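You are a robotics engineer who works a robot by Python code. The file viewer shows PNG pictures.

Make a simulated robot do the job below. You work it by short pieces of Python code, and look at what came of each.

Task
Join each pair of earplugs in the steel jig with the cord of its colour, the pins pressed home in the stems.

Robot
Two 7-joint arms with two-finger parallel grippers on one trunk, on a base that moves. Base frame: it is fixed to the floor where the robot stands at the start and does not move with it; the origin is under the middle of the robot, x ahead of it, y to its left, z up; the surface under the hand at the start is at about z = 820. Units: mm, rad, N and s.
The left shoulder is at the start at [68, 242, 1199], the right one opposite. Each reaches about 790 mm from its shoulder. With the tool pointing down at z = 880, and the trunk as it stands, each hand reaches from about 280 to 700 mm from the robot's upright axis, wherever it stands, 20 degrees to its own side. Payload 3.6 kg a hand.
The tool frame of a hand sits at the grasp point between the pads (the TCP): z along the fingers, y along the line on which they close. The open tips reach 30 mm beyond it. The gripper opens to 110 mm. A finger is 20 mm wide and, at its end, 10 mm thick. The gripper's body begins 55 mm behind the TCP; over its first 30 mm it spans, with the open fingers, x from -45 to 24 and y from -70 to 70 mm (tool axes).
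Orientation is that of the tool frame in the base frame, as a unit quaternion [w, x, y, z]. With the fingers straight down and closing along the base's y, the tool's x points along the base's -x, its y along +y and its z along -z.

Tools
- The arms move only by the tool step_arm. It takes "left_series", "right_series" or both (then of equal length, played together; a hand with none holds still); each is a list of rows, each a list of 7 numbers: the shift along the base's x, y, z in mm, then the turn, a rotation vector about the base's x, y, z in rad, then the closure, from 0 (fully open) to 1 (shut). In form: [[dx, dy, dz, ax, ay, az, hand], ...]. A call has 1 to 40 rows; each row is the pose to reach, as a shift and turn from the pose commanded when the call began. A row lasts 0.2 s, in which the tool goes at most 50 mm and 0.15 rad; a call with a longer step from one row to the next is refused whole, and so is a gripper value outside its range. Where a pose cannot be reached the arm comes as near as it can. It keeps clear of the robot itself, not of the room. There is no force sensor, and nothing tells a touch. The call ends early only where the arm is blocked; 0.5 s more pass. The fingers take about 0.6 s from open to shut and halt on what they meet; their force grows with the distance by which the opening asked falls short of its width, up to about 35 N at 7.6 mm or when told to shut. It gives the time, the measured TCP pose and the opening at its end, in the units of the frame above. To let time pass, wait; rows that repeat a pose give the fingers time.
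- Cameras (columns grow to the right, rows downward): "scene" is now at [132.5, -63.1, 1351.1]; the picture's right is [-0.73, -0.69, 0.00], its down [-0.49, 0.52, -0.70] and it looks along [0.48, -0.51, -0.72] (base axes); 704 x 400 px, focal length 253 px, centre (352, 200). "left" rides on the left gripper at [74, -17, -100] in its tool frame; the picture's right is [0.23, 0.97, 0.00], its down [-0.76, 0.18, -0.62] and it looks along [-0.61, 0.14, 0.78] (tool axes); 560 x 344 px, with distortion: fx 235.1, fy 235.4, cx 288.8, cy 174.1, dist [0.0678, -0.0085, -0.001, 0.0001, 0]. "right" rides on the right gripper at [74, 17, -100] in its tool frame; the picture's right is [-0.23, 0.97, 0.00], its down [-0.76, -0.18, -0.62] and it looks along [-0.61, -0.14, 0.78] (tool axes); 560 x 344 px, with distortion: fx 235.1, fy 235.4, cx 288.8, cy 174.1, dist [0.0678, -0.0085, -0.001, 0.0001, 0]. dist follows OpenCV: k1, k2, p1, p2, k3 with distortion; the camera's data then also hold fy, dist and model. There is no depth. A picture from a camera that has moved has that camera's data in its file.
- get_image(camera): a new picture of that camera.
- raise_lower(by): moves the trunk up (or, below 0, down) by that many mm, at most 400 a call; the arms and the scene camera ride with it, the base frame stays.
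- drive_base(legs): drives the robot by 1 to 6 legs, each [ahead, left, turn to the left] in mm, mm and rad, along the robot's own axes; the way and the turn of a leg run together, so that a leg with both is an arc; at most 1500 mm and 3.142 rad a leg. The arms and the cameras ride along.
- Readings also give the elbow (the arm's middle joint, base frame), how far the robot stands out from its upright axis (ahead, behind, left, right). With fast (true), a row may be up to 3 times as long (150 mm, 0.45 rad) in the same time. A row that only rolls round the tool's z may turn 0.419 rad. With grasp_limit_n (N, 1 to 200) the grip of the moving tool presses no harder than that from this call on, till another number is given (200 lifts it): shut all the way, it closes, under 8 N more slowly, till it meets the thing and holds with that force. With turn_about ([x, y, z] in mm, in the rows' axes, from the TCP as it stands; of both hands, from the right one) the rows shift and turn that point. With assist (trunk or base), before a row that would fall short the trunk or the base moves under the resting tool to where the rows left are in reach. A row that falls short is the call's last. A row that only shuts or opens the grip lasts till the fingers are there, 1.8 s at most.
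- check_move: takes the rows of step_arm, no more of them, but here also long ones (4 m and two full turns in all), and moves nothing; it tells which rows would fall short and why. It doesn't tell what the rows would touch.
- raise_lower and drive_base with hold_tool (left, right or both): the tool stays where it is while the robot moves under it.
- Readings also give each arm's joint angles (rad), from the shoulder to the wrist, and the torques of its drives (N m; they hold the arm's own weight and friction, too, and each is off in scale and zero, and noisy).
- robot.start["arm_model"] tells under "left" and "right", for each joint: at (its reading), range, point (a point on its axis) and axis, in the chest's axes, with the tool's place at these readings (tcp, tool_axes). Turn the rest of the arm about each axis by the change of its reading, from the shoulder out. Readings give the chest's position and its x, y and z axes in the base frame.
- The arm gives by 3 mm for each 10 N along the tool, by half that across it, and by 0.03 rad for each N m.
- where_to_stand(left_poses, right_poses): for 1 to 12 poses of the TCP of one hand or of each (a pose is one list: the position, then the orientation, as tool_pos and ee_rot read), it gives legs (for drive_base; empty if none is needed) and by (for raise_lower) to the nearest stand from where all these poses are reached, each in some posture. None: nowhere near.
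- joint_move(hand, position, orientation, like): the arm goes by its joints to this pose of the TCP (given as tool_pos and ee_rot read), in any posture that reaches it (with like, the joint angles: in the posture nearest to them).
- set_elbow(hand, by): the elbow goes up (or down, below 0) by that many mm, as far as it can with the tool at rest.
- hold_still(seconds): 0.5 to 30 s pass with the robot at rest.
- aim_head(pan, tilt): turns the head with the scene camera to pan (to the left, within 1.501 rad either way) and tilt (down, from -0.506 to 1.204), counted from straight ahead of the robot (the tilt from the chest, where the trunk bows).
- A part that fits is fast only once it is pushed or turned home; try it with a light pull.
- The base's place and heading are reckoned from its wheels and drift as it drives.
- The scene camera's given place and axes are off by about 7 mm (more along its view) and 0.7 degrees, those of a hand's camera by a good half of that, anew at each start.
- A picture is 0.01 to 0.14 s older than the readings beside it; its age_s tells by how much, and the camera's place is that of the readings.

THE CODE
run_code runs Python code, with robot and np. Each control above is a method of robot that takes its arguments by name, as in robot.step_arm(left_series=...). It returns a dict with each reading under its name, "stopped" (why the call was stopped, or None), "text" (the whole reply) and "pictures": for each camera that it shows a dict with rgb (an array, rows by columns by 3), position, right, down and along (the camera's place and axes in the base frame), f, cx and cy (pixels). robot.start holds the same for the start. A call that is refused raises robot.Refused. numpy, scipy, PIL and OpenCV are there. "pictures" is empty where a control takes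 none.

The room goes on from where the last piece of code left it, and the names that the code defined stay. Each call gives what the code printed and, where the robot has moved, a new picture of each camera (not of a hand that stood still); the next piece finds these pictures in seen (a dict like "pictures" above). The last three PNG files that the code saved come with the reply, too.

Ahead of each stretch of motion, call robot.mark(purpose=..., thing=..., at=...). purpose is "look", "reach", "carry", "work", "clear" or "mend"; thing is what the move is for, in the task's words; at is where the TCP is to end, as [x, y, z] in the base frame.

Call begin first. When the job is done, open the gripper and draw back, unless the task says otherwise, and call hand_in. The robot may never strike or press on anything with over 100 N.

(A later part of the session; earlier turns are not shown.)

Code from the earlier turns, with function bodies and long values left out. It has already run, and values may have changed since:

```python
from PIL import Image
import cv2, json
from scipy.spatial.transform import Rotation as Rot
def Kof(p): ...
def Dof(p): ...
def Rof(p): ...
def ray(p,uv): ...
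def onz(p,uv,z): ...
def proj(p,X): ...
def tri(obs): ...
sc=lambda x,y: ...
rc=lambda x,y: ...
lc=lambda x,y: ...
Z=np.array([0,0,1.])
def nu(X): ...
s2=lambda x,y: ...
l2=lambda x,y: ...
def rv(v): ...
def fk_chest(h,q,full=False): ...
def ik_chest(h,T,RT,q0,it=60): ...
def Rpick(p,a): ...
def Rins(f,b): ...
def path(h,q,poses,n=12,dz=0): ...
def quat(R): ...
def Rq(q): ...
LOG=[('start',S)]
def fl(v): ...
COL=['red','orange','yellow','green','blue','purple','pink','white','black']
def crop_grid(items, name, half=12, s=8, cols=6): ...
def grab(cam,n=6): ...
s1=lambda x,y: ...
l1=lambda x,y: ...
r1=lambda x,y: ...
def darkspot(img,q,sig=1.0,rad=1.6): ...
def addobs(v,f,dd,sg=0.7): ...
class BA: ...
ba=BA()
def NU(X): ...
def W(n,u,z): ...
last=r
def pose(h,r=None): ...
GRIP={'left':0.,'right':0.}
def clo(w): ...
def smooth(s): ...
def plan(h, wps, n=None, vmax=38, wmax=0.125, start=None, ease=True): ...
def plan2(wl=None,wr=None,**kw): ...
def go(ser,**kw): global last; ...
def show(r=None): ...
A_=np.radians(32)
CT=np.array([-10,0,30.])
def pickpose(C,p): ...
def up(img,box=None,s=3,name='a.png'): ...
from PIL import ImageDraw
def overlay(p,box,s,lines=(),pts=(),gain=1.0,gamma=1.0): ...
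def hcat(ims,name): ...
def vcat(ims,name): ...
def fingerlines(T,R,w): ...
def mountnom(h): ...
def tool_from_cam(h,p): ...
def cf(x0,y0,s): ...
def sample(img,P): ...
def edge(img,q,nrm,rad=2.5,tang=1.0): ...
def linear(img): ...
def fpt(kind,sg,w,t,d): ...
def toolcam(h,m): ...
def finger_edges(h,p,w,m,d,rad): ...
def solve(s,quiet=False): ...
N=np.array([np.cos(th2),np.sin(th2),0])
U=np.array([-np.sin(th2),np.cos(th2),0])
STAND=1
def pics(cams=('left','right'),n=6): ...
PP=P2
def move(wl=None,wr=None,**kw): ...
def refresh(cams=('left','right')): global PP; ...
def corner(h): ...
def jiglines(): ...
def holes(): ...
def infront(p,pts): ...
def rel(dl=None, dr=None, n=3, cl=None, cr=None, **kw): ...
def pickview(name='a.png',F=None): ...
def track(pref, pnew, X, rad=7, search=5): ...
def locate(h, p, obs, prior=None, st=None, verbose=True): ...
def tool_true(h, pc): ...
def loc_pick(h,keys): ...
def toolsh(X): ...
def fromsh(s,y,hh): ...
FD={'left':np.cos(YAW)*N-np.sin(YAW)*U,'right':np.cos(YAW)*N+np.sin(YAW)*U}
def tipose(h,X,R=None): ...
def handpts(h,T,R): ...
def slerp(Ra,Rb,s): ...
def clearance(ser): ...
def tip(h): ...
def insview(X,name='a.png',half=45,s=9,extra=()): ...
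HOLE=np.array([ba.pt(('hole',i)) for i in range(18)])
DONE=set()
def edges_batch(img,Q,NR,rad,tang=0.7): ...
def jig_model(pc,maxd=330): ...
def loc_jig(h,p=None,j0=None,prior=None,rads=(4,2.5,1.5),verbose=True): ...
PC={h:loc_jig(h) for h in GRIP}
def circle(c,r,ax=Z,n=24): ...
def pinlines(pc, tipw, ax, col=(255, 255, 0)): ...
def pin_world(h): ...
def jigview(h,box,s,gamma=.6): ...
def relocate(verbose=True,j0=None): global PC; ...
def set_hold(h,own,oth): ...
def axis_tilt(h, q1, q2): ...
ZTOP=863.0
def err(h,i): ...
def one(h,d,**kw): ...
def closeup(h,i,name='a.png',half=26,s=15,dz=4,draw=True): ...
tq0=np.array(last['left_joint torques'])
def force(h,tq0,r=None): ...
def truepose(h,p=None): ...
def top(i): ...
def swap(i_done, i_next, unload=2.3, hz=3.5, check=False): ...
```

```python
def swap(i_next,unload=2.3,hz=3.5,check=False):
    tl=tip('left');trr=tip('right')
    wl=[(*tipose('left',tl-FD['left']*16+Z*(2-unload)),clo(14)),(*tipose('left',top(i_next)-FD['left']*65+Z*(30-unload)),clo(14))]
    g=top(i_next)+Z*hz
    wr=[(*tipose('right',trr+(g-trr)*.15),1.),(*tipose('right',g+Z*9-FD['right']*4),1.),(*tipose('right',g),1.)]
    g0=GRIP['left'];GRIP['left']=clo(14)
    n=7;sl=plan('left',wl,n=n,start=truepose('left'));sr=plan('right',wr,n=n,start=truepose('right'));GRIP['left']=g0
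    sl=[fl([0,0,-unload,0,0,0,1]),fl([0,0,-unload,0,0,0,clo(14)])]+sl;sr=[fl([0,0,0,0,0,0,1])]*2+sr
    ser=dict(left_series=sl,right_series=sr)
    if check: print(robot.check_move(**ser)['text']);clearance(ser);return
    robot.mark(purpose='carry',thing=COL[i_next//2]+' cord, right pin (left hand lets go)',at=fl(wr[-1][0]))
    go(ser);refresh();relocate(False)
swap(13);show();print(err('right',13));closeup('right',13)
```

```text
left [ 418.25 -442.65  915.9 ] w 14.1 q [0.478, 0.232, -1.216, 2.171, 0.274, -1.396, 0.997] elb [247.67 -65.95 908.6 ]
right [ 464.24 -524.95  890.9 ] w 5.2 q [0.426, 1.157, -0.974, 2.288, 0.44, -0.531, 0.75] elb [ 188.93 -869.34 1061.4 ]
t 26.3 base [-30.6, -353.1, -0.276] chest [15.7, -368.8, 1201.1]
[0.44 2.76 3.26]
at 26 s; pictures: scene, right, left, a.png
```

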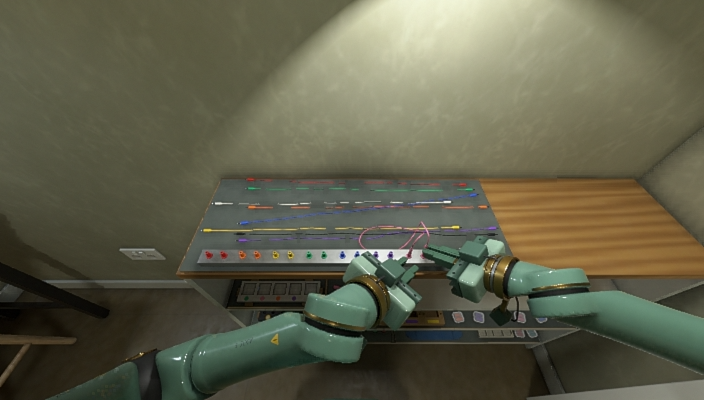

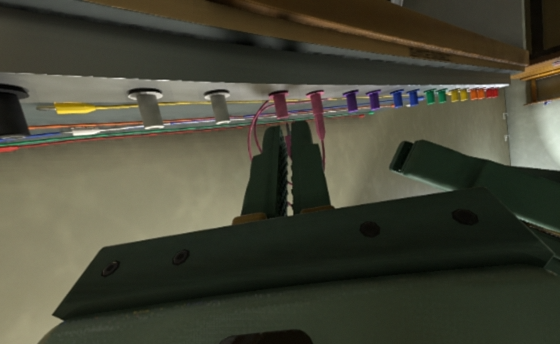

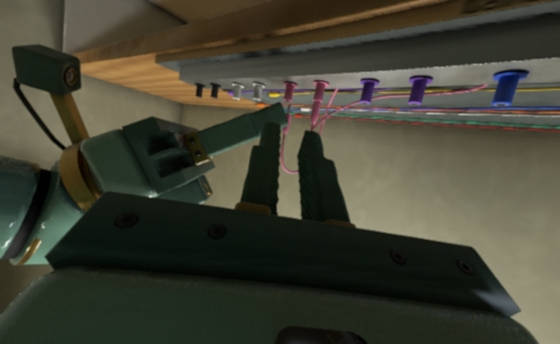

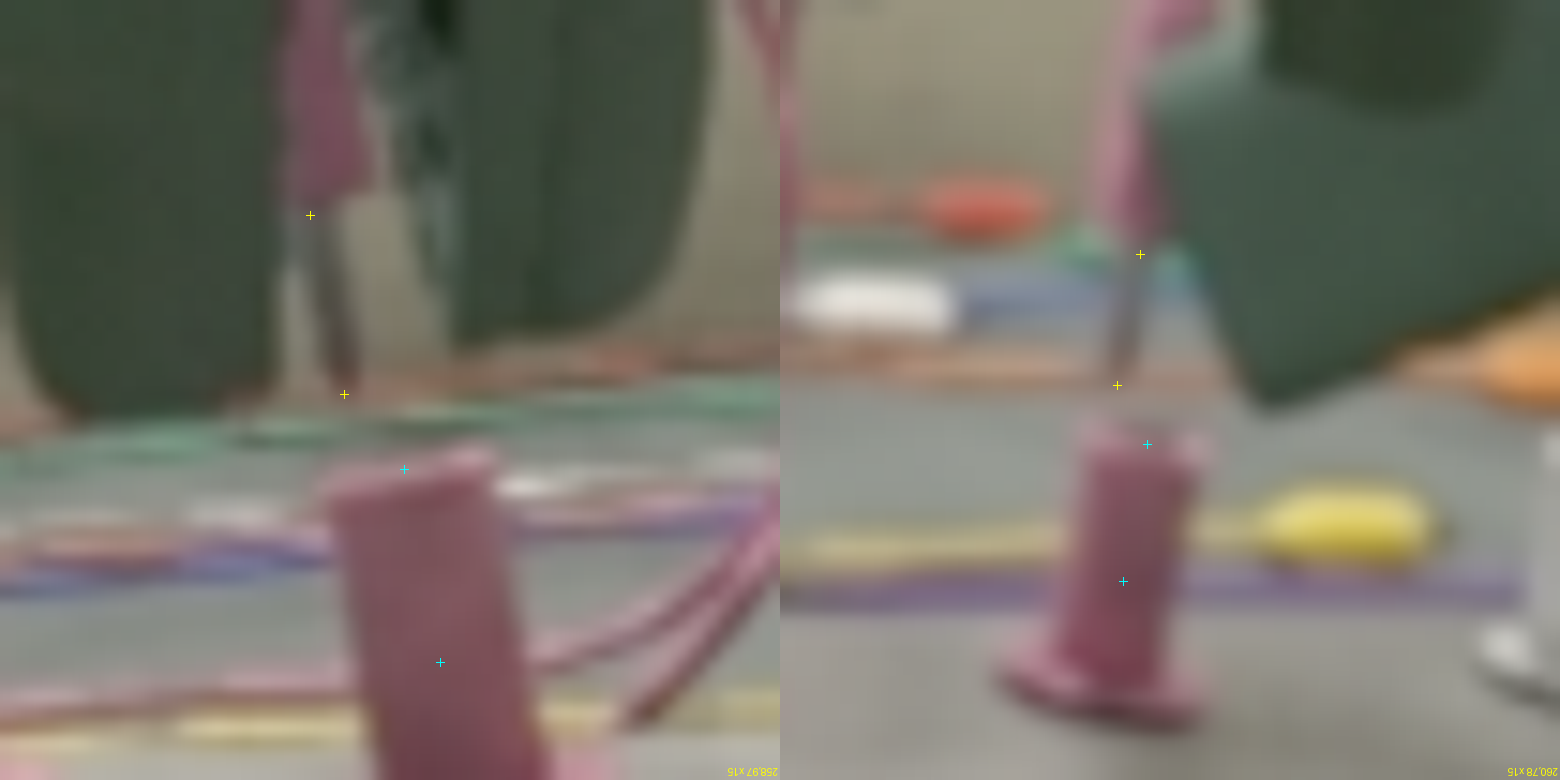

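```python
TQ={}
def closeup_im(h,i,half=20,s=10,dz=4):
    ims=[]
    for k in(h,'right' if h=='left' else 'left'):
        pc=PC[k];c=np.round(proj(pc,HOLE[i]+Z*dz)).astype(int);b=(c[0]-half,c[1]-half-4,c[0]+half,c[1]+half+4)
        tp,ax=pin_world(h);pts=[(top(i),(0,255,255)),(top(i)-Z*8,(0,255,255)),(tp,(255,255,0)),(tp+ax*8.3,(255,255,0))]
        ims.append(overlay(pc,b,s,pts=pts,gamma=.6).transpose(Image.ROTATE_180))
    out=Image.new('RGB',(ims[0].width,2*ims[0].height));out.paste(ims[0],(0,0));out.paste(ims[1],(0,ims[0].height));return out
def q1(h,d,**kw):
    import io,contextlib
    with contextlib.redirect_stdout(io.StringIO()): one(h,d,**kw)
    relocate(False)
def centre(h,i,tol=0.65,maxit=3,hz=1.2):
    ims=[]
    for it in range(maxit):
        e=err(h,i)
        if np.hypot(*e[:2])<tol and e[2]<3.8: break
        robot.mark(purpose='carry',thing=f'{COL[i//2]} cord, {h} pin over its stem',at=fl(np.array(last[h+'_tool_pos'])+W(-e[0],-e[1],hz-e[2])))
        if e[2]>6: q1(h,[[-e[0]*.6,-e[1]*.6,(hz-e[2])*.3],[-e[0],-e[1],(hz-e[2])*.7],[-e[0],-e[1],(hz-e[2])*.93],[-e[0],-e[1],hz-e[2]]])
        else: q1(h,[[-e[0]*.7,-e[1]*.7,(hz-e[2])*.4],[-e[0],-e[1],hz-e[2]]])
        print(h,'centre',e,'->',err(h,i));ims.append(closeup_im(h,i))
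    return ims
def enter(h,i):
    e=err(h,i);TQ[h]=np.array(last[h+'_joint torques'])
    robot.mark(purpose='work',thing=f'{COL[i//2]} cord, {h} pin into its stem',at=fl(np.array(last[h+'_tool_pos'])-Z*(e[2]+8.7)))
    q1(h,[[-e[0]*.5,-e[1]*.5,-e[2]*.8],[-e[0]*.5,-e[1]*.5,-e[2]-3.2]]);e2=err(h,i);print(h,'enter',e,'->',e2,'F',force(h,TQ[h]));return [closeup_im(h,i)]
ims=centre('right',13)
if np.hypot(*err('right',13)[:2])<.7: ims+=enter('right',13)
hcat(ims,'a.png')
```

```text
right centre [0.44 2.76 3.26] -> [0.99 1.05 1.62]
right centre [0.99 1.05 1.62] -> [-0.83 -0.78  0.68]
right centre [-0.83 -0.78  0.68] -> [-0.59 -0.25  1.15]
right enter [-0.59 -0.25  1.15] -> [-0.19 -0.31 -1.75] F [ 1.3  -0.04 -2.58]
at 29 s; pictures: scene, right, a.png
```

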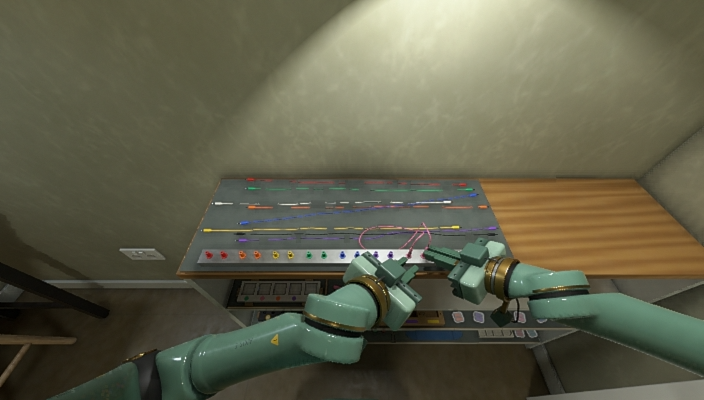

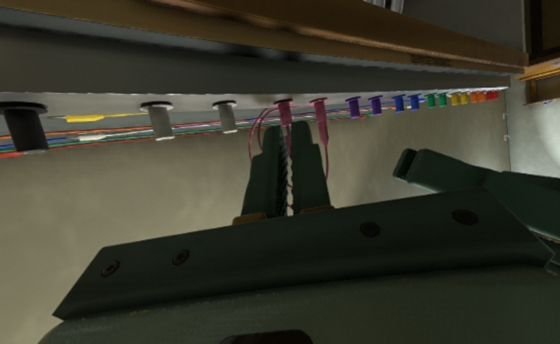

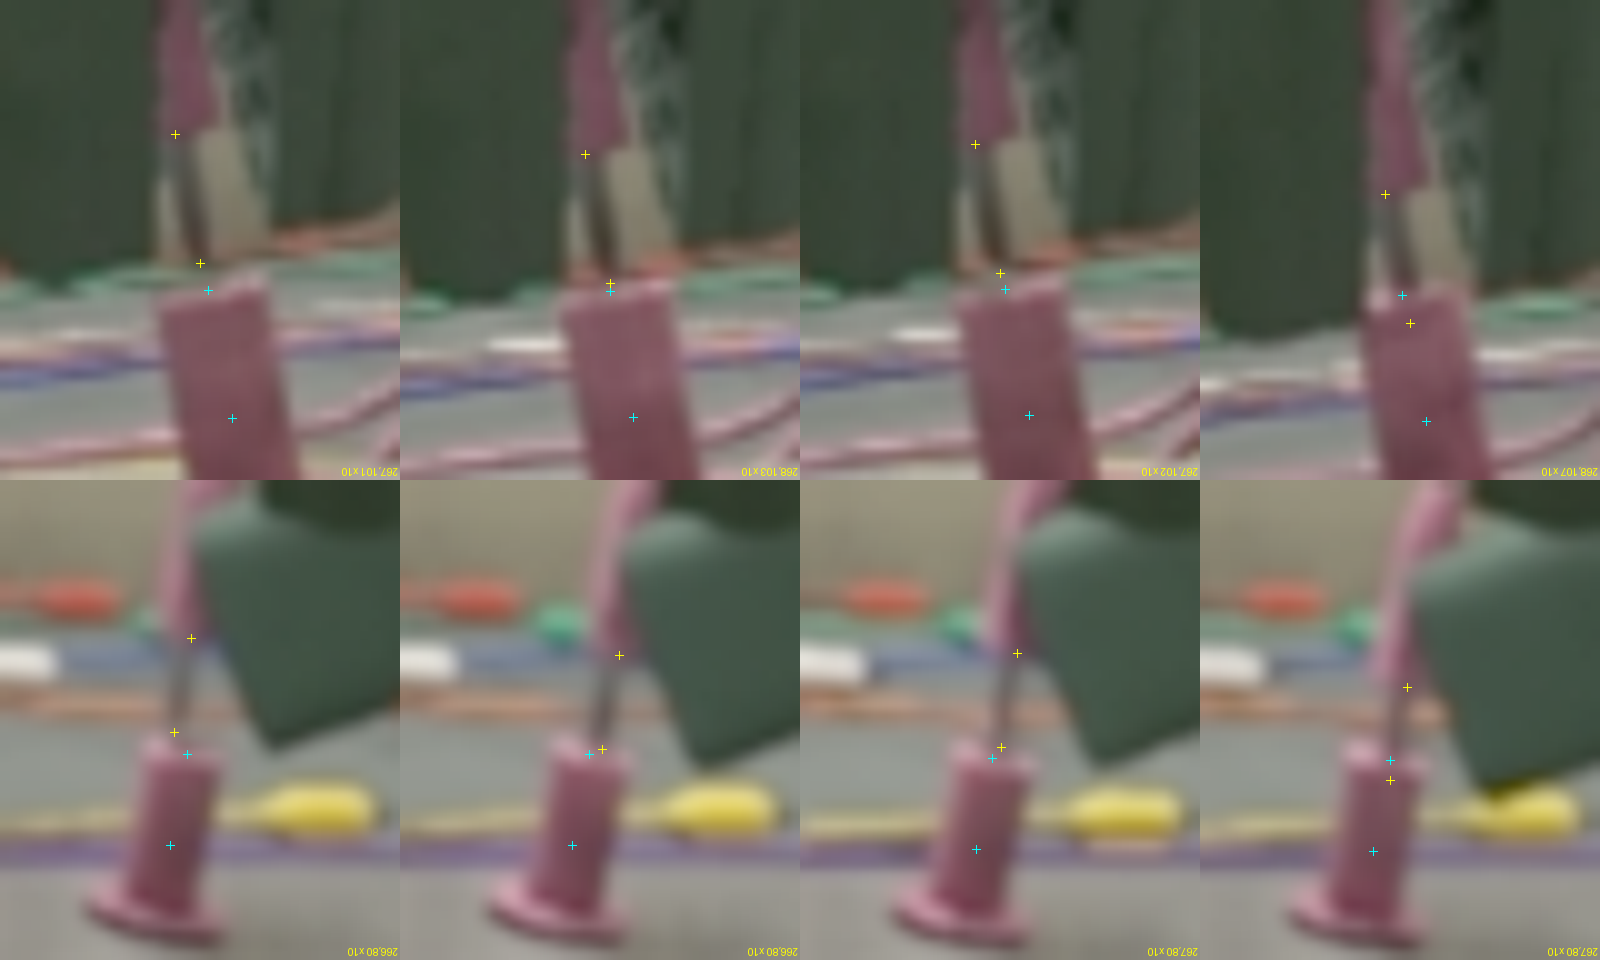

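```python
def press(h,i,d=11.2):
    q1(h,[[0,0,-d*s] for s in(.25,.55,.82,1)]);print(h,'press',err(h,i),'F',force(h,TQ[h]),'w',last[h+'_width']);return [closeup_im(h,i)]
def pull(h,i,d=7.6):
    robot.mark(purpose='work',thing=f'{COL[i//2]} cord, light pull on the {h} pin',at=fl(np.array(last[h+'_tool_pos'])+Z*2))
    q1(h,[[0,0,d*s] for s in(.5,1)]);print(h,'pull',err(h,i),'F',force(h,TQ[h]));return [closeup_im(h,i)]
ims=press('right',13)
if err('right',13)[2]<-8: ims+=pull('right',13)
hcat(ims,'a.png')
```

```text
right press [ 0.15  0.23 -8.75] F [  0.94   1.19 -10.82] w 5.2
right pull [ 0.04 -0.34 -8.02] F [ 0.89 -1.93  6.07]
at 31 s; pictures: scene, right, a.png
```

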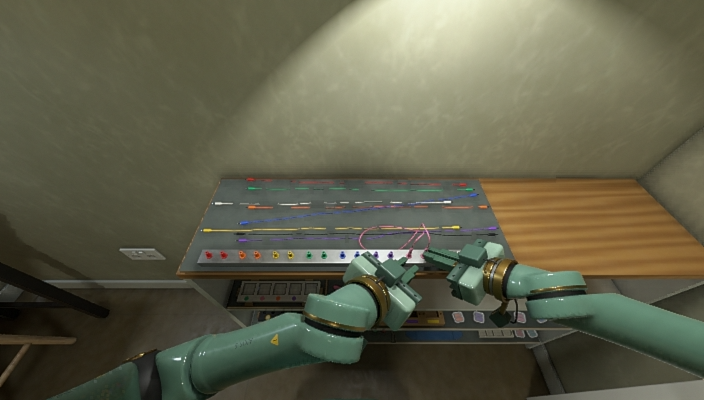

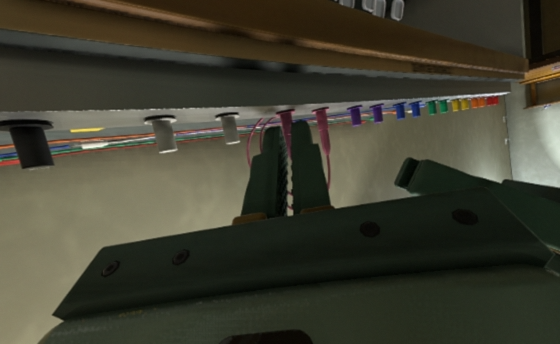

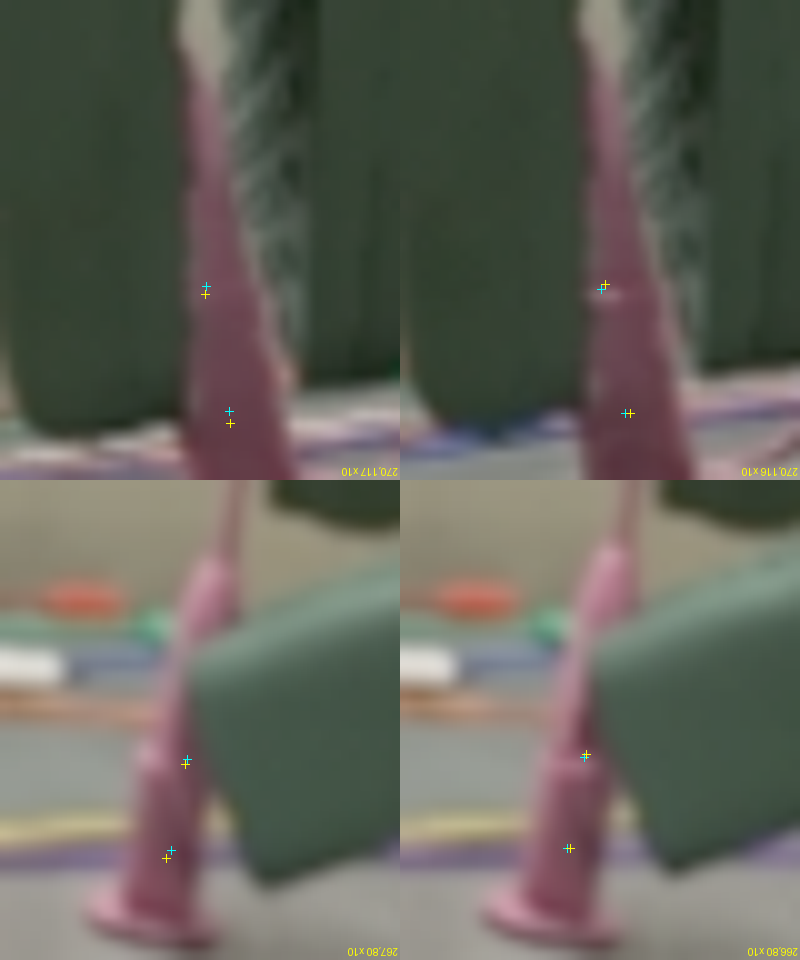

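```python
robot.mark(purpose='work',thing='pink cord, right pin pressed home',at=fl(np.array(last['right_tool_pos'])-Z*2))
def zoom(h,i,s=16):
    k='right' if h=='left' else 'left';pc=PC[k];c=proj(pc,top(i)+Z*5)
    M=np.array([[1/s,0,c[0]-13],[0,1/s,c[1]-22]],np.float32);im=cv2.warpAffine(pc['rgb'].astype(np.float32),M,(26*s,44*s),flags=cv2.INTER_CUBIC|cv2.WARP_INVERSE_MAP)
    return Image.fromarray((255*(np.clip(im,0,255)/255)**.7).astype(np.uint8)).transpose(Image.ROTATE_180)
ims=[zoom('right',13)]
q1('right',[[0,0,-2.8]],n=1);print(err('right',13),force('right',TQ['right']));ims.append(zoom('right',13))
q1('right',[[0,0,-4.5]],n=2);print(err('right',13),force('right',TQ['right']));ims.append(zoom('right',13))
ims.append(zoom('right',12))
hcat(ims,'a.png')
```

```text
[ 0.26 -0.31 -7.42] [2.94 0.28 1.24]
[ 0.89  0.18 -8.8 ] [ 0.38 -0.38 -8.18]
at 32 s; pictures: scene, a.png
```

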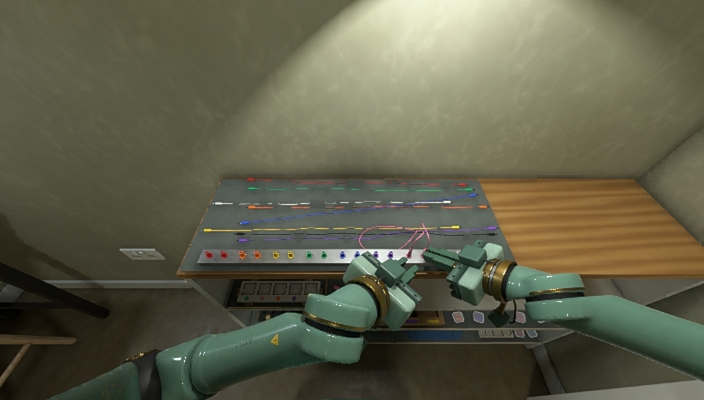

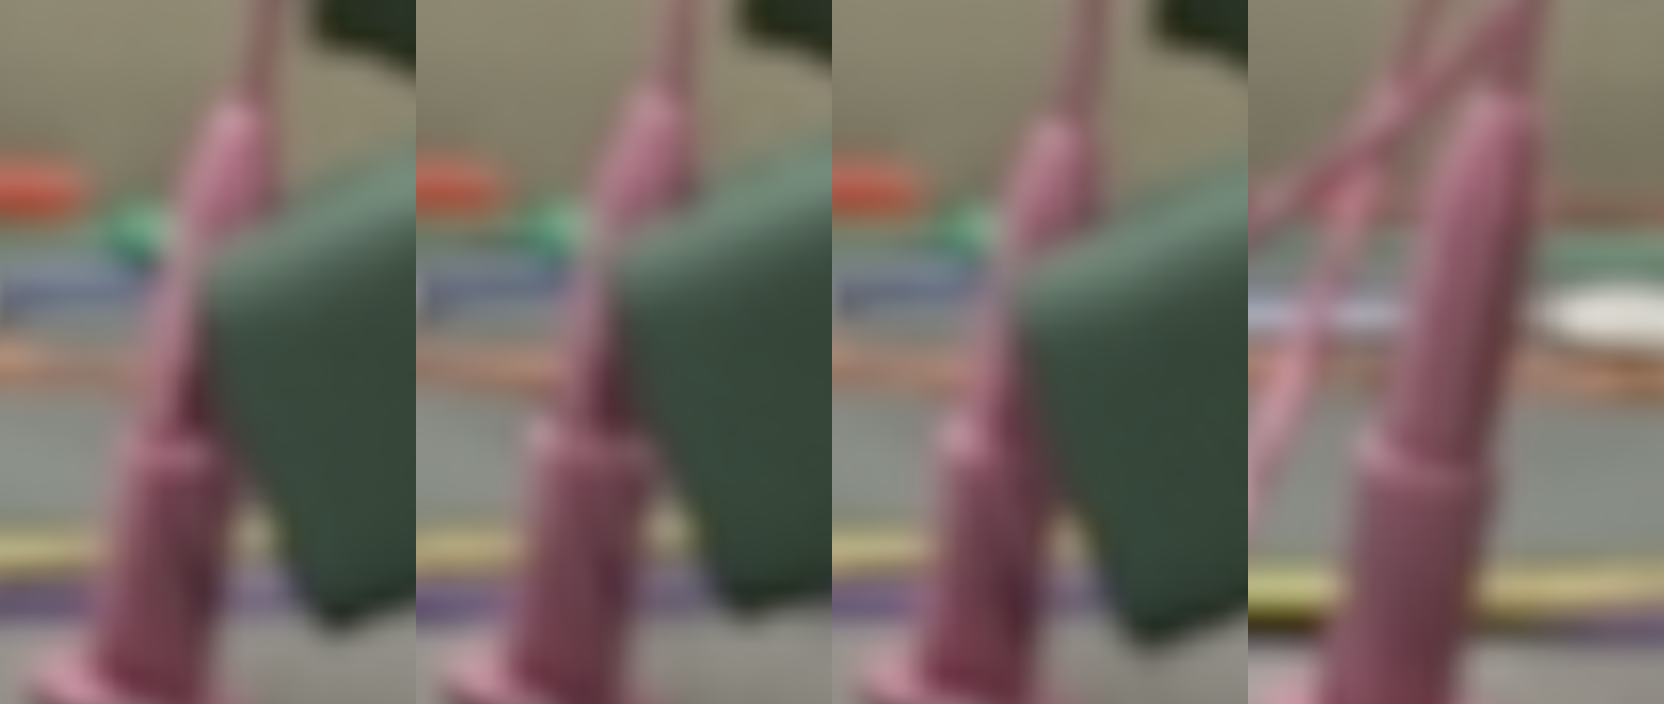

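```python
def strip(pc,i,z0=-15,z1=26,s=18,wd=6):
    # rectified view of the vertical plane through stem i, facing the camera; 1 mm = s px
    v=top(i)-pc['position'];v[2]=0;v/=np.linalg.norm(v);sd=np.cross(v,Z)
    zz,xx=np.meshgrid(np.arange(z1,z0,-1/s),np.arange(-wd,wd,1/s),indexing='ij')
    X=top(i)+zz[...,None]*Z+xx[...,None]*sd;q=proj(pc,X.reshape(-1,3)).reshape(*zz.shape,2).astype(np.float32)
    im=cv2.remap(pc['rgb'].astype(np.float32),q[...,0],q[...,1],cv2.INTER_CUBIC)
    im=Image.fromarray((255*(np.clip(im,0,255)/255)**.65).astype(np.uint8));d=ImageDraw.Draw(im)
    for z in range(z0+1,z1):
        y=(z1-z)*s;d.line([0,y,12 if z%5==0 else 5,y],fill=(255,255,0))
        if z%5==0: d.text((14,y-5),str(z),fill=(255,255,0))
    d.text((im.width-40,2),str(i),fill=(0,255,255))
    return im
hcat([strip(PC['left'],13),strip(PC['left'],12),strip(PC['right'],12),strip(PC['left'],11),strip(PC['right'],14),strip(PC['right'],15)],'a.png')
```

```text
at 32 s; pictures: a.png
```

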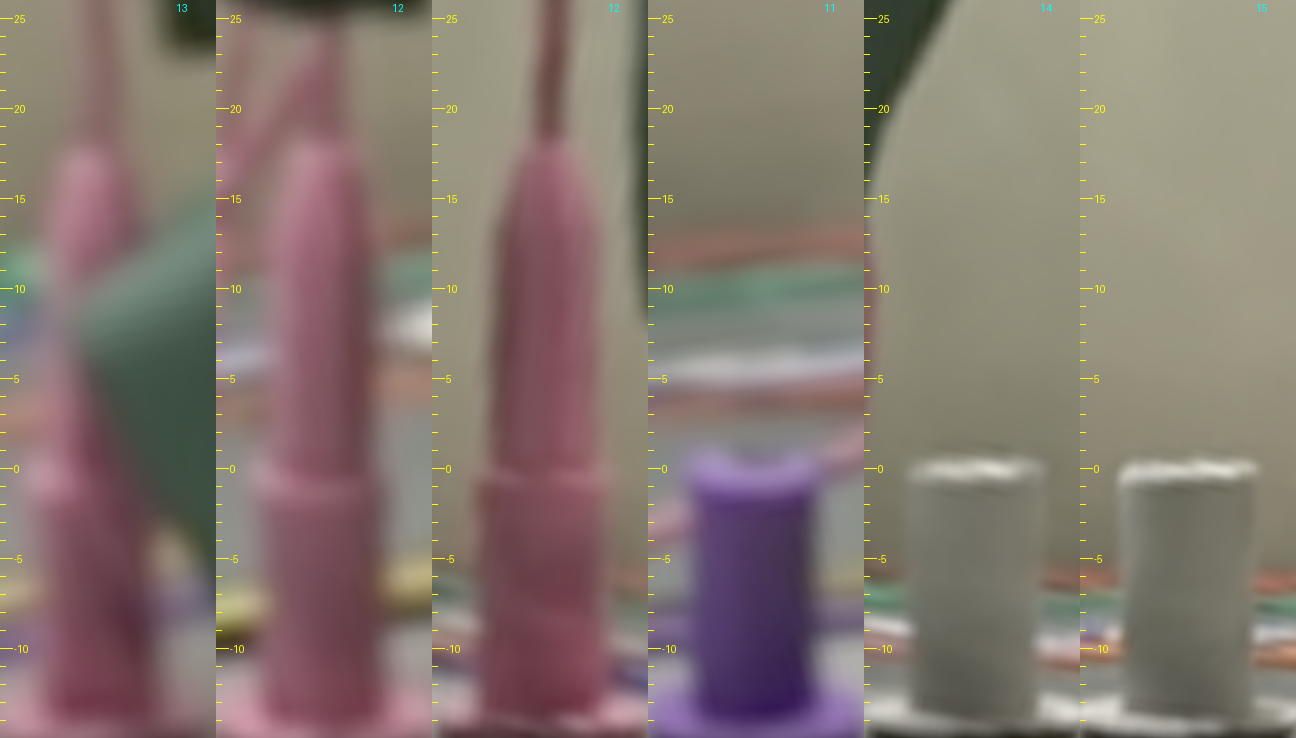

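```python
DONE.add(13)
def ortho(pc,n0,n1,u0,u1,z=831.5,s=5,sn=None,gamma=.75):
    sn=sn or s
    nn,uu=np.meshgrid(np.arange(n1,n0,-1/sn),np.arange(u1,u0,-1/s),indexing='ij')
    X=nn[...,None]*N+uu[...,None]*U+z*Z;q=proj(pc,X.reshape(-1,3)).reshape(*nn.shape,2).astype(np.float32)
    im=cv2.remap(pc['rgb'].astype(np.float32),q[...,0],q[...,1],cv2.INTER_CUBIC)
    im=Image.fromarray((255*(np.clip(im,0,255)/255)**gamma).astype(np.uint8));d=ImageDraw.Draw(im)
    for u in range(int(np.ceil(u0/50))*50,int(u1),50): d.line([(u1-u)*s,0,(u1-u)*s,6],fill=(255,255,0));d.text(((u1-u)*s+2,4),str(u),fill=(255,255,0))
    for n in range(int(np.ceil(n0/20))*20,int(n1),20): d.line([0,(n1-n)*sn,6,(n1-n)*sn],fill=(255,255,0));d.text((8,(n1-n)*sn-5),str(n),fill=(255,255,0))
    return im
vcat([ortho(ba.cam(v),530,575,-600,-280,s=5,sn=7) for v in('R0','R1','L1')],'a.png')
vcat([ortho(ba.cam(v),610,670,-660,-340,s=5,sn=6) for v in('R0','R1','L1')],'b.png')
up(PP['left']['rgb'],(300,70,560,130),6,'c.png')
```

```text
at 32 s; pictures: a.png, b.png, c.png
```

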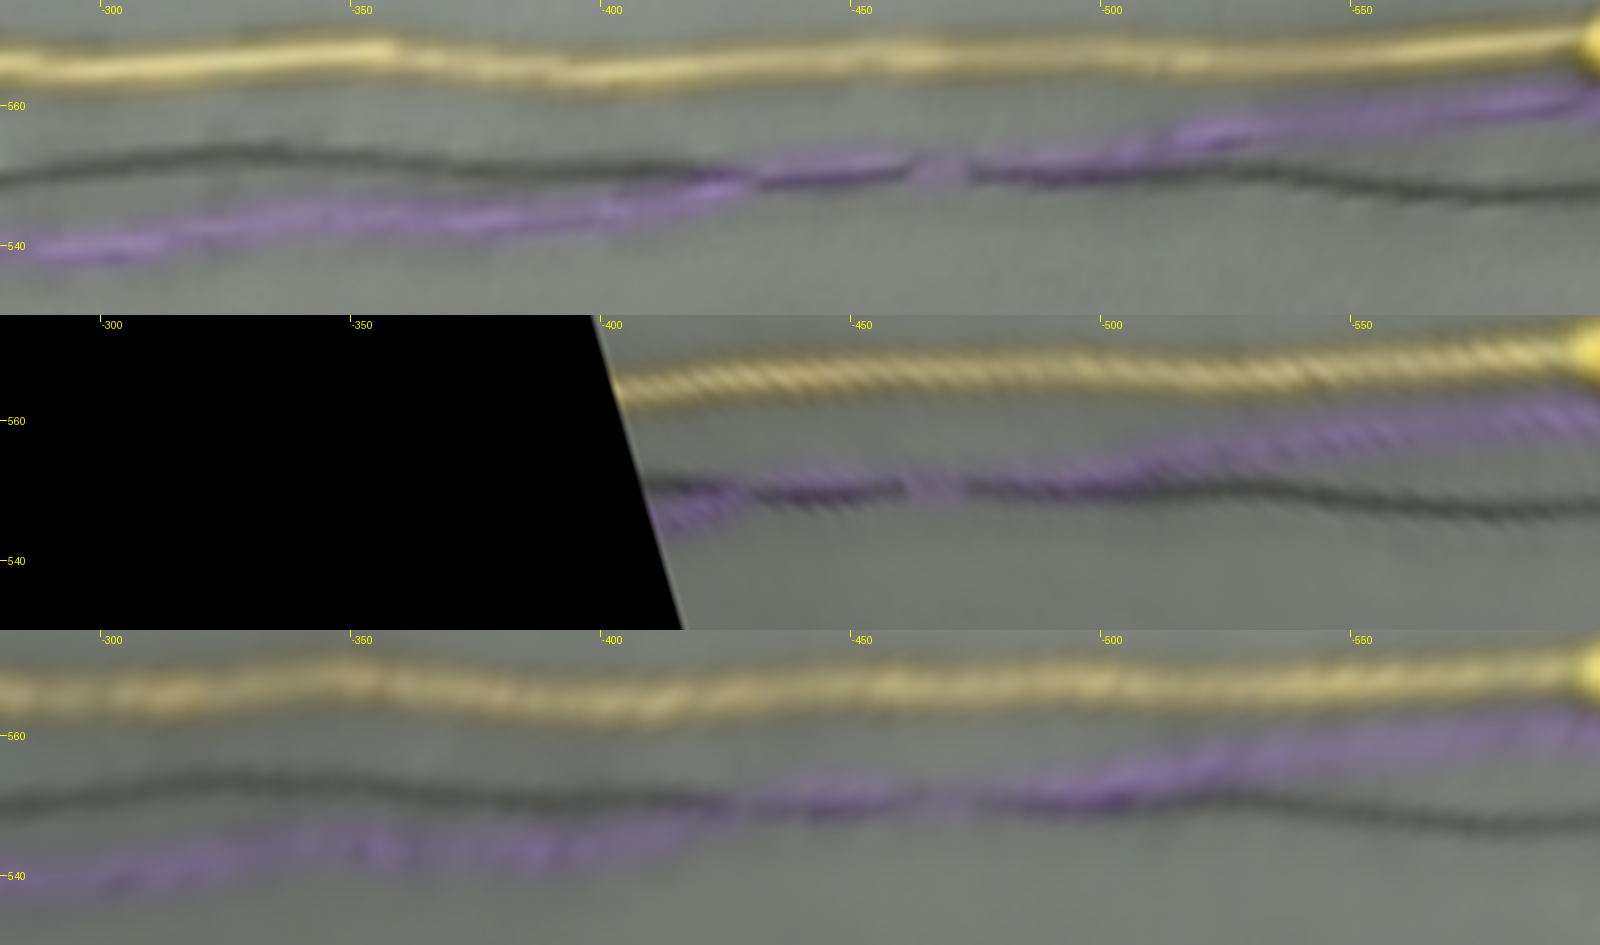

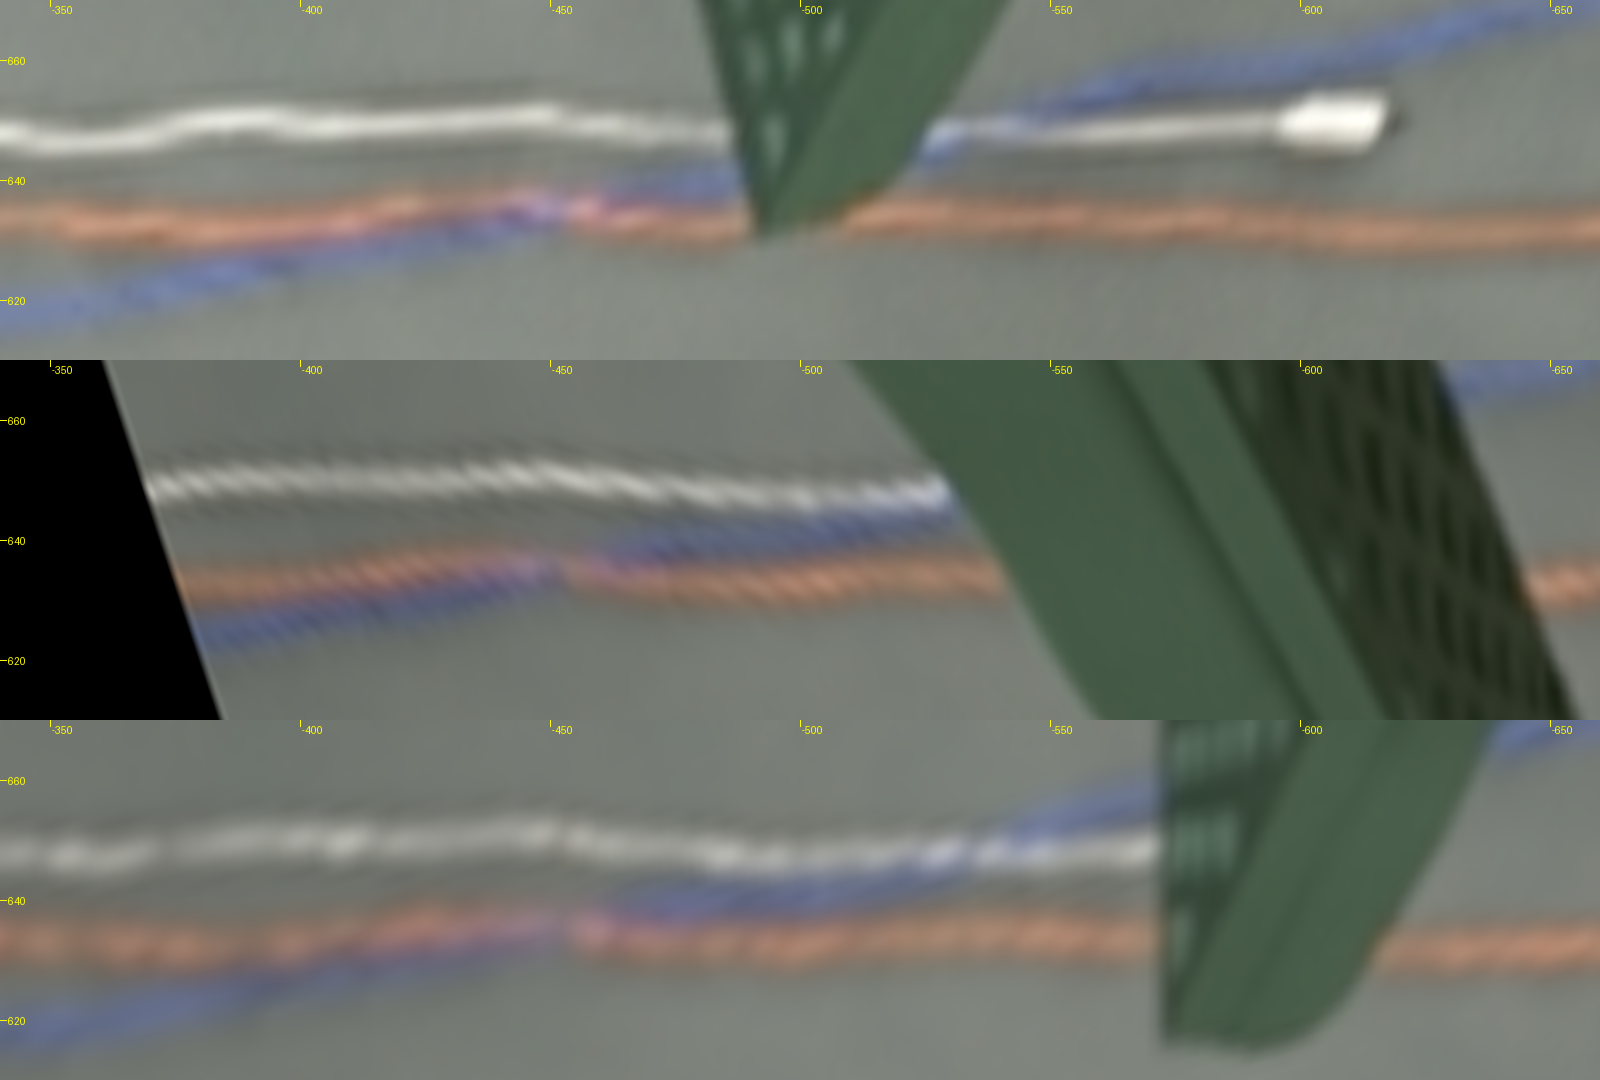

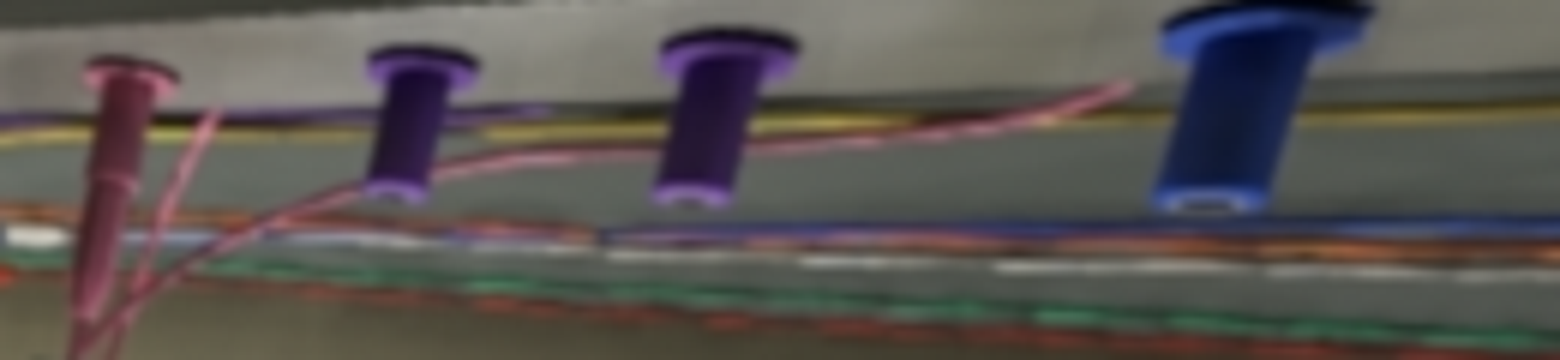

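```python
ZS=832.8;ZM=829.8
SL={}
for c in COL:
    for h,sfx,sg in(('left','L',1),('right','R',-1)):
        x=NU(ba.pt(('slv',c+sfx)));SL[c,h]=dict(n=x[0],u=x[1]+sg*8.7,ang=0.)   # front face centre; ang: turn of the pin's direction about z
def pdir(h,ang): return rv([0,0,ang])@(U if h=='left' else -U)
def pick_target(c,h,off=0.,z=ZM,back=11.):
    s=SL[c,h];p=pdir(h,s['ang']);side=np.cross(p,Z)*(1 if h=='left' else -1)
    return W(s['n'],s['u'],z)-p*back+side*off,Rpick(p,A_)
def cpose(C,R): return C-R@CT,R
def cornerT(h): T,R=truepose(h);return T+R@CT
def to_pick(c,offs,hover=14,unload=0.,mids=None,zt=945,check=False,release=True):
    ws={}
    for h in GRIP:
        C0=NU(cornerT(h));R0_=truepose(h)[1];Cg,Rg=pick_target(c,h,offs[h],ZM+hover);g=NU(Cg);w=[]
        if h=='right' and release:
            w.append((*cpose(W(*C0)-FD[h]*18+Z*(3+unload),R0_),clo(14)))
        um=mids[h] if mids else C0[1]+(g[1]-C0[1])*.55
        w.append((*cpose(W(445,um,zt-10),slerp(R0_,Rg,.45)),clo(14)))
        w.append((*cpose(W(g[0]-(g[0]-445)*.3,g[1]+(um-g[1])*.08,zt-15),slerp(R0_,Rg,.9)),clo(14)))
        w.append((*cpose(Cg+Z*22,Rg),clo(14)));w.append((*cpose(Cg,Rg),clo(14)));ws[h]=w
    g0=dict(GRIP);GRIP.update(left=clo(14),right=clo(14))
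    n=max(len(plan(h,ws[h],start=truepose(h))) for h in ws);ser={h+'_series':plan(h,ws[h],n=n,start=truepose(h)) for h in ws};GRIP.update(g0)
    if release:
        ser['right_series']=[fl([0,0,unload,0,0,0,1]),fl([0,0,unload,0,0,0,clo(14)])]+ser['right_series'];ser['left_series']=[fl([0,0,0,0,0,0,clo(14)])]*2+ser['left_series']
    if check: print(len(ser['left_series']),robot.check_move(**ser)['text']);clearance(ser);return ser
    robot.mark(purpose='reach',thing=c+' cord, both sleeves',at=fl(ws['left'][-1][0]))
    go(ser);refresh();show()
OFF={'left':-3.4,'right':3.4}
to_pick('purple',OFF,unload=4.5,check=True);
```

```text
21 every row is in reach
left [(892, 925, 868, 449), (892, 925, 868, 449), (894, 929, 873, 448), (899, 937, 887, 447), (906, 950, 907, 447), (912, 962, 928, 453), (917, 972, 948, 459), (922, 982, 966, 466), (925, 990, 983, 474), (927, 995, 998, 482), (927, 999, 1012, 491), (928, 1003, 1025, 500), (929, 1007, 1037, 511), (929, 1004, 1045, 521), (929, 1000, 1051, 533), (929, 996, 1056, 544), (929, 991, 1060, 556), (912, 970, 1045, 571), (873, 928, 1008, 582), (852, 905, 987, 582), (844, 897, 978, 582)]
right [(860, 892, 834, 495), (860, 892, 834, 495), (859, 891, 834, 487), (867, 902, 847, 479), (879, 919, 873, 472), (891, 938, 900, 469), (903, 956, 927, 470), (914, 972, 952, 472), (922, 985, 975, 476), (926, 994, 994, 480), (927, 998, 1008, 487), (928, 1002, 1022, 499), (929, 1006, 1035, 515), (929, 1004, 1044, 532), (929, 1000, 1050, 551), (929, 996, 1056, 569), (929, 991, 1060, 585), (912, 971, 1045, 605), (874, 929, 1009, 622), (852, 906, 987, 623), (844, 897, 978, 623)]
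at 32 s; pictures: scene
```

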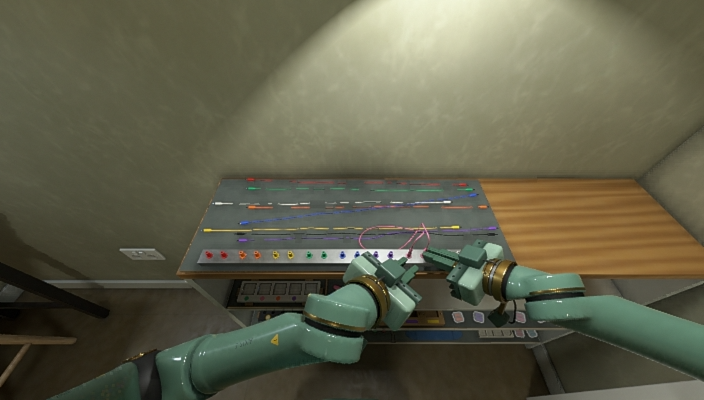

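```python
to_pick('purple',OFF,unload=4.5)
def pickortho(c,name='a.png',s=13,ims_only=False):
    ims=[]
    for h in GRIP:
        pc=ba.corr(h,STAND,PP[h]);sl=SL[c,h];n0,n1,u0,u1=sl['n']-30,sl['n']+30,sl['u']-30,sl['u']+30
        im=ortho(pc,n0,n1,u0,u1,z=ZS,s=s,gamma=.65);d=ImageDraw.Draw(im);f=lambda X:((u1-X@U)*s,(n1-X@N)*s)
        p=pdir(h,sl['ang']);sd=np.cross(p,Z);F=W(sl['n'],sl['u'],ZS)
        d.line([f(F+p*a+sd*b) for a,b in((8,1),(0,1),(0,3),(-13,3),(-18,1.6),(-18,-1.6),(-13,-3),(0,-3),(0,-1),(8,-1),(8,1))],fill=(0,255,255))
        T,R=truepose(h);w=last[h+'_width']
        for sg in(1,-1): d.line([f(T+R@[-10,sg*w/2,30]),f(T+R@[-10,sg*(w/2+10.3),30])],fill=(255,128,0),width=2)
        ims.append(im);print(h,'corner',NU(cornerT(h)),'sleeve',{k:round(v,2) for k,v in sl.items()})
    if ims_only: return ims
    hcat(ims,name)
pickortho('purple')
```

```text
left [ 530.43 -101.3   874.4 ] w 14.1 q [1.335, 0.602, -1.595, 1.714, 1.937, -2.435, 0.499] elb [ 387.62   40.77 1099.  ]
right [ 572.01 -681.73  868.6 ] w 14.2 q [1.192, 0.689, -1.354, 1.541, 1.672, -2.367, 0.113] elb [ 357.62 -771.55 1079.7 ]
t 36.7 base [-30.6, -353.1, -0.276] chest [16.9, -367.6, 1201.4]
left corner [528.71 -96.94 842.49] sleeve {'n': np.float64(531.33), 'u': np.float64(-86.33), 'ang': 0.0}
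right corner [ 573.07 -690.12  838.18] sleeve {'n': np.float64(565.74), 'u': np.float64(-702.29), 'ang': 0.0}
at 37 s; pictures: scene, right, left, a.png
```

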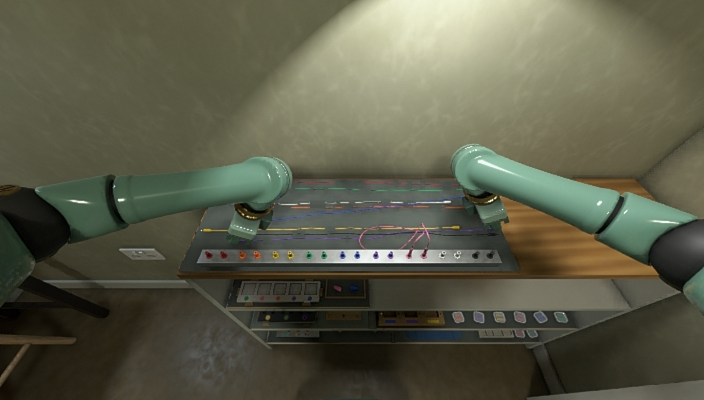

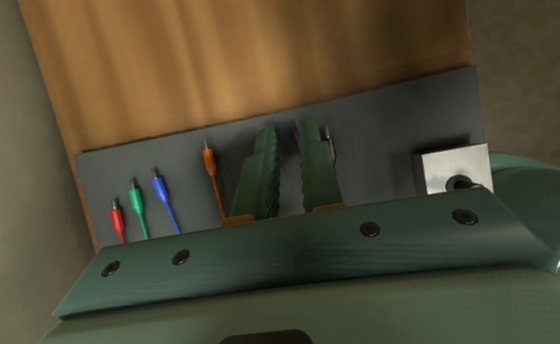

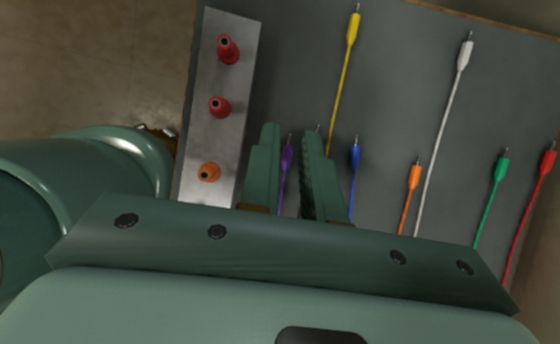

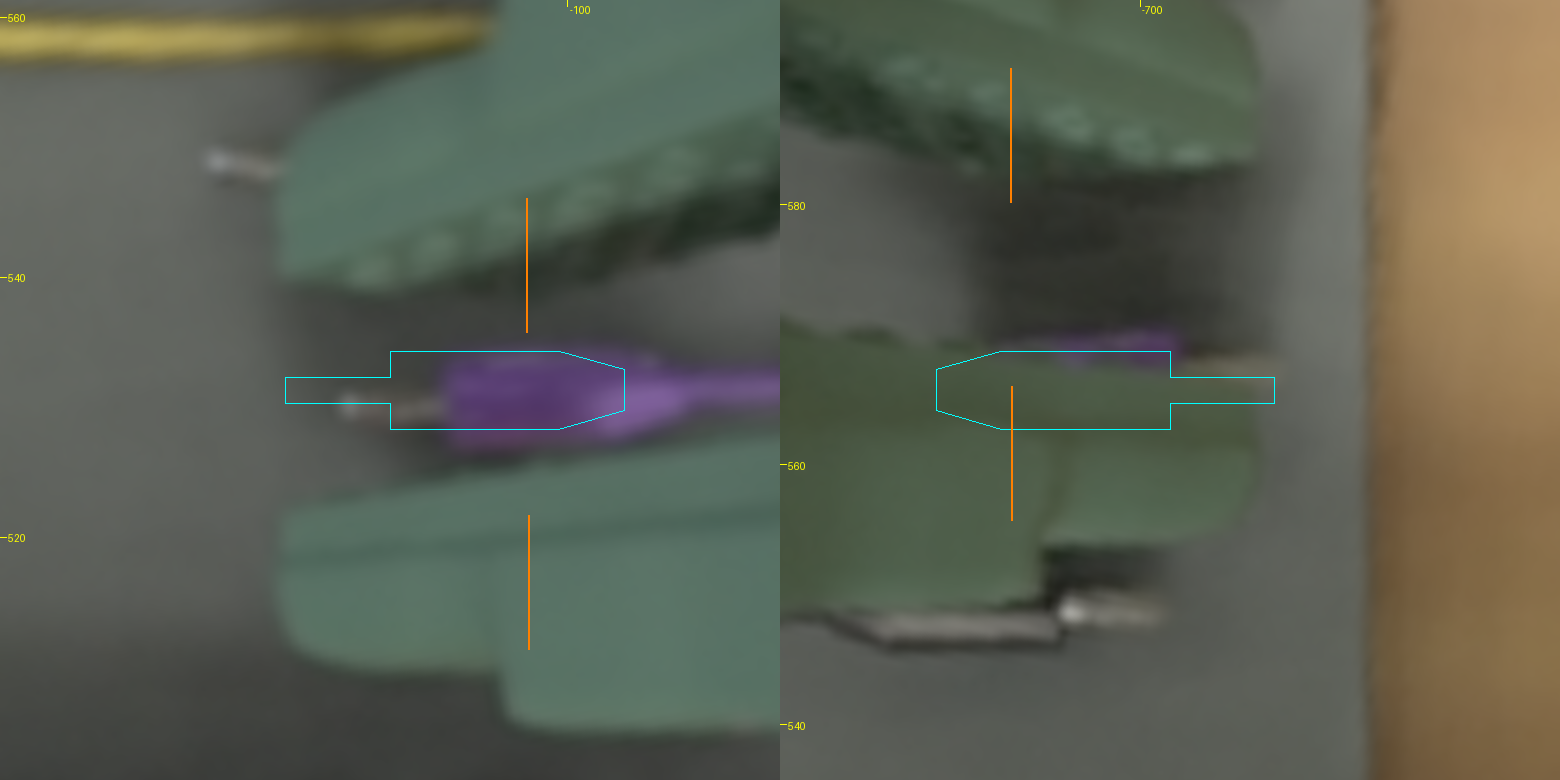

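```python
CMD={h:truepose(h) for h in GRIP}
def go(ser,**kw):
    global last
    r=robot.step_arm(**ser,**kw);last=r;LOG.append(('move',{k:v for k,v in r.items() if k!='pictures'}))
    for h in GRIP:
        if h+'_series' in ser:
            x=np.array(ser[h+'_series'][-1]);GRIP[h]=float(x[6]);CMD[h]=(CMD[h][0]+x[:3],rv(x[3:6])@CMD[h][1])
    if r['stopped']: print('STOPPED',r['stopped'],r['text'])
    return r
def blend(h,al=.6,pt=None):
    pt=CT if pt is None else pt;T,R=truepose(h);Tc,Rc=CMD[h];d=(T+R@pt)-(Tc+Rc@pt)
    Rn=slerp(Rc,R,al);CMD[h]=(Tc+Rc@pt+al*d-Rn@pt,Rn);return NU(d)
def setslv(c,h,n,u,ang=None):
    SL[c,h].update(n=n,u=u)
    if ang is not None: SL[c,h]['ang']=np.radians(ang)
def descend(c,offs,dz={'left':0,'right':0}):
    ser={}
    for h in GRIP:
        Cg,Rg=pick_target(c,h,offs[h],ZM+dz[h]);T0,R0_=CMD[h];C0=T0+R0_@CT;d=Cg-C0;rows=[]
        hz=-d[2]
        for a,z in((.7,max(hz*.85,7.5)),(1,max(hz*.55,6.5)),(1,3),(1,0)):
            R=slerp(R0_,Rg,a);C=C0+d*a;C[2]=Cg[2]+min(z,hz);rows.append(fl([*(C-R@CT-T0),*Rot.from_matrix(R@R0_.T).as_rotvec(),GRIP[h]]))
        ser[h+'_series']=rows
    robot.mark(purpose='reach',thing=c+' cord, both sleeves',at=fl(CMD['left'][0]+ser['left_series'][-1][:3]))
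    go(ser);refresh()
def close(c):
    go({h+'_series':[fl([0,0,0,0,0,0,1])] for h in GRIP},grasp_limit_n=25);refresh();print('widths',last['left_width'],last['right_width'])
setslv('purple','left',530.5,-90.5);setslv('purple','right',567.2,-703.)
descend('purple',{'left':-3.0,'right':3.4})
pickortho('purple');print(last['left_joint torques'],last['right_joint torques'],LOG[-2][1]['left_joint torques'],LOG[-2][1]['right_joint torques'])
```

```text
left corner [ 528.69 -102.13  831.02] sleeve {'n': 530.5, 'u': -90.5, 'ang': 0.0}
right corner [ 567.68 -691.91  830.35] sleeve {'n': 567.2, 'u': -703.0, 'ang': 0.0}
[13.4, 1.76, 4.24, 1.4, -0.22, -0.26, 0.08] [13.85, 1.98, 6.77, 1.88, -0.29, -0.43, 0.02] [13.64, 3.32, 4.25, 1.78, -0.22, -0.31, 0.13] [13.72, 2.65, 7.04, 1.87, -0.38, -0.38, 0.01]
at 38 s; pictures: scene, right, left, a.png
```

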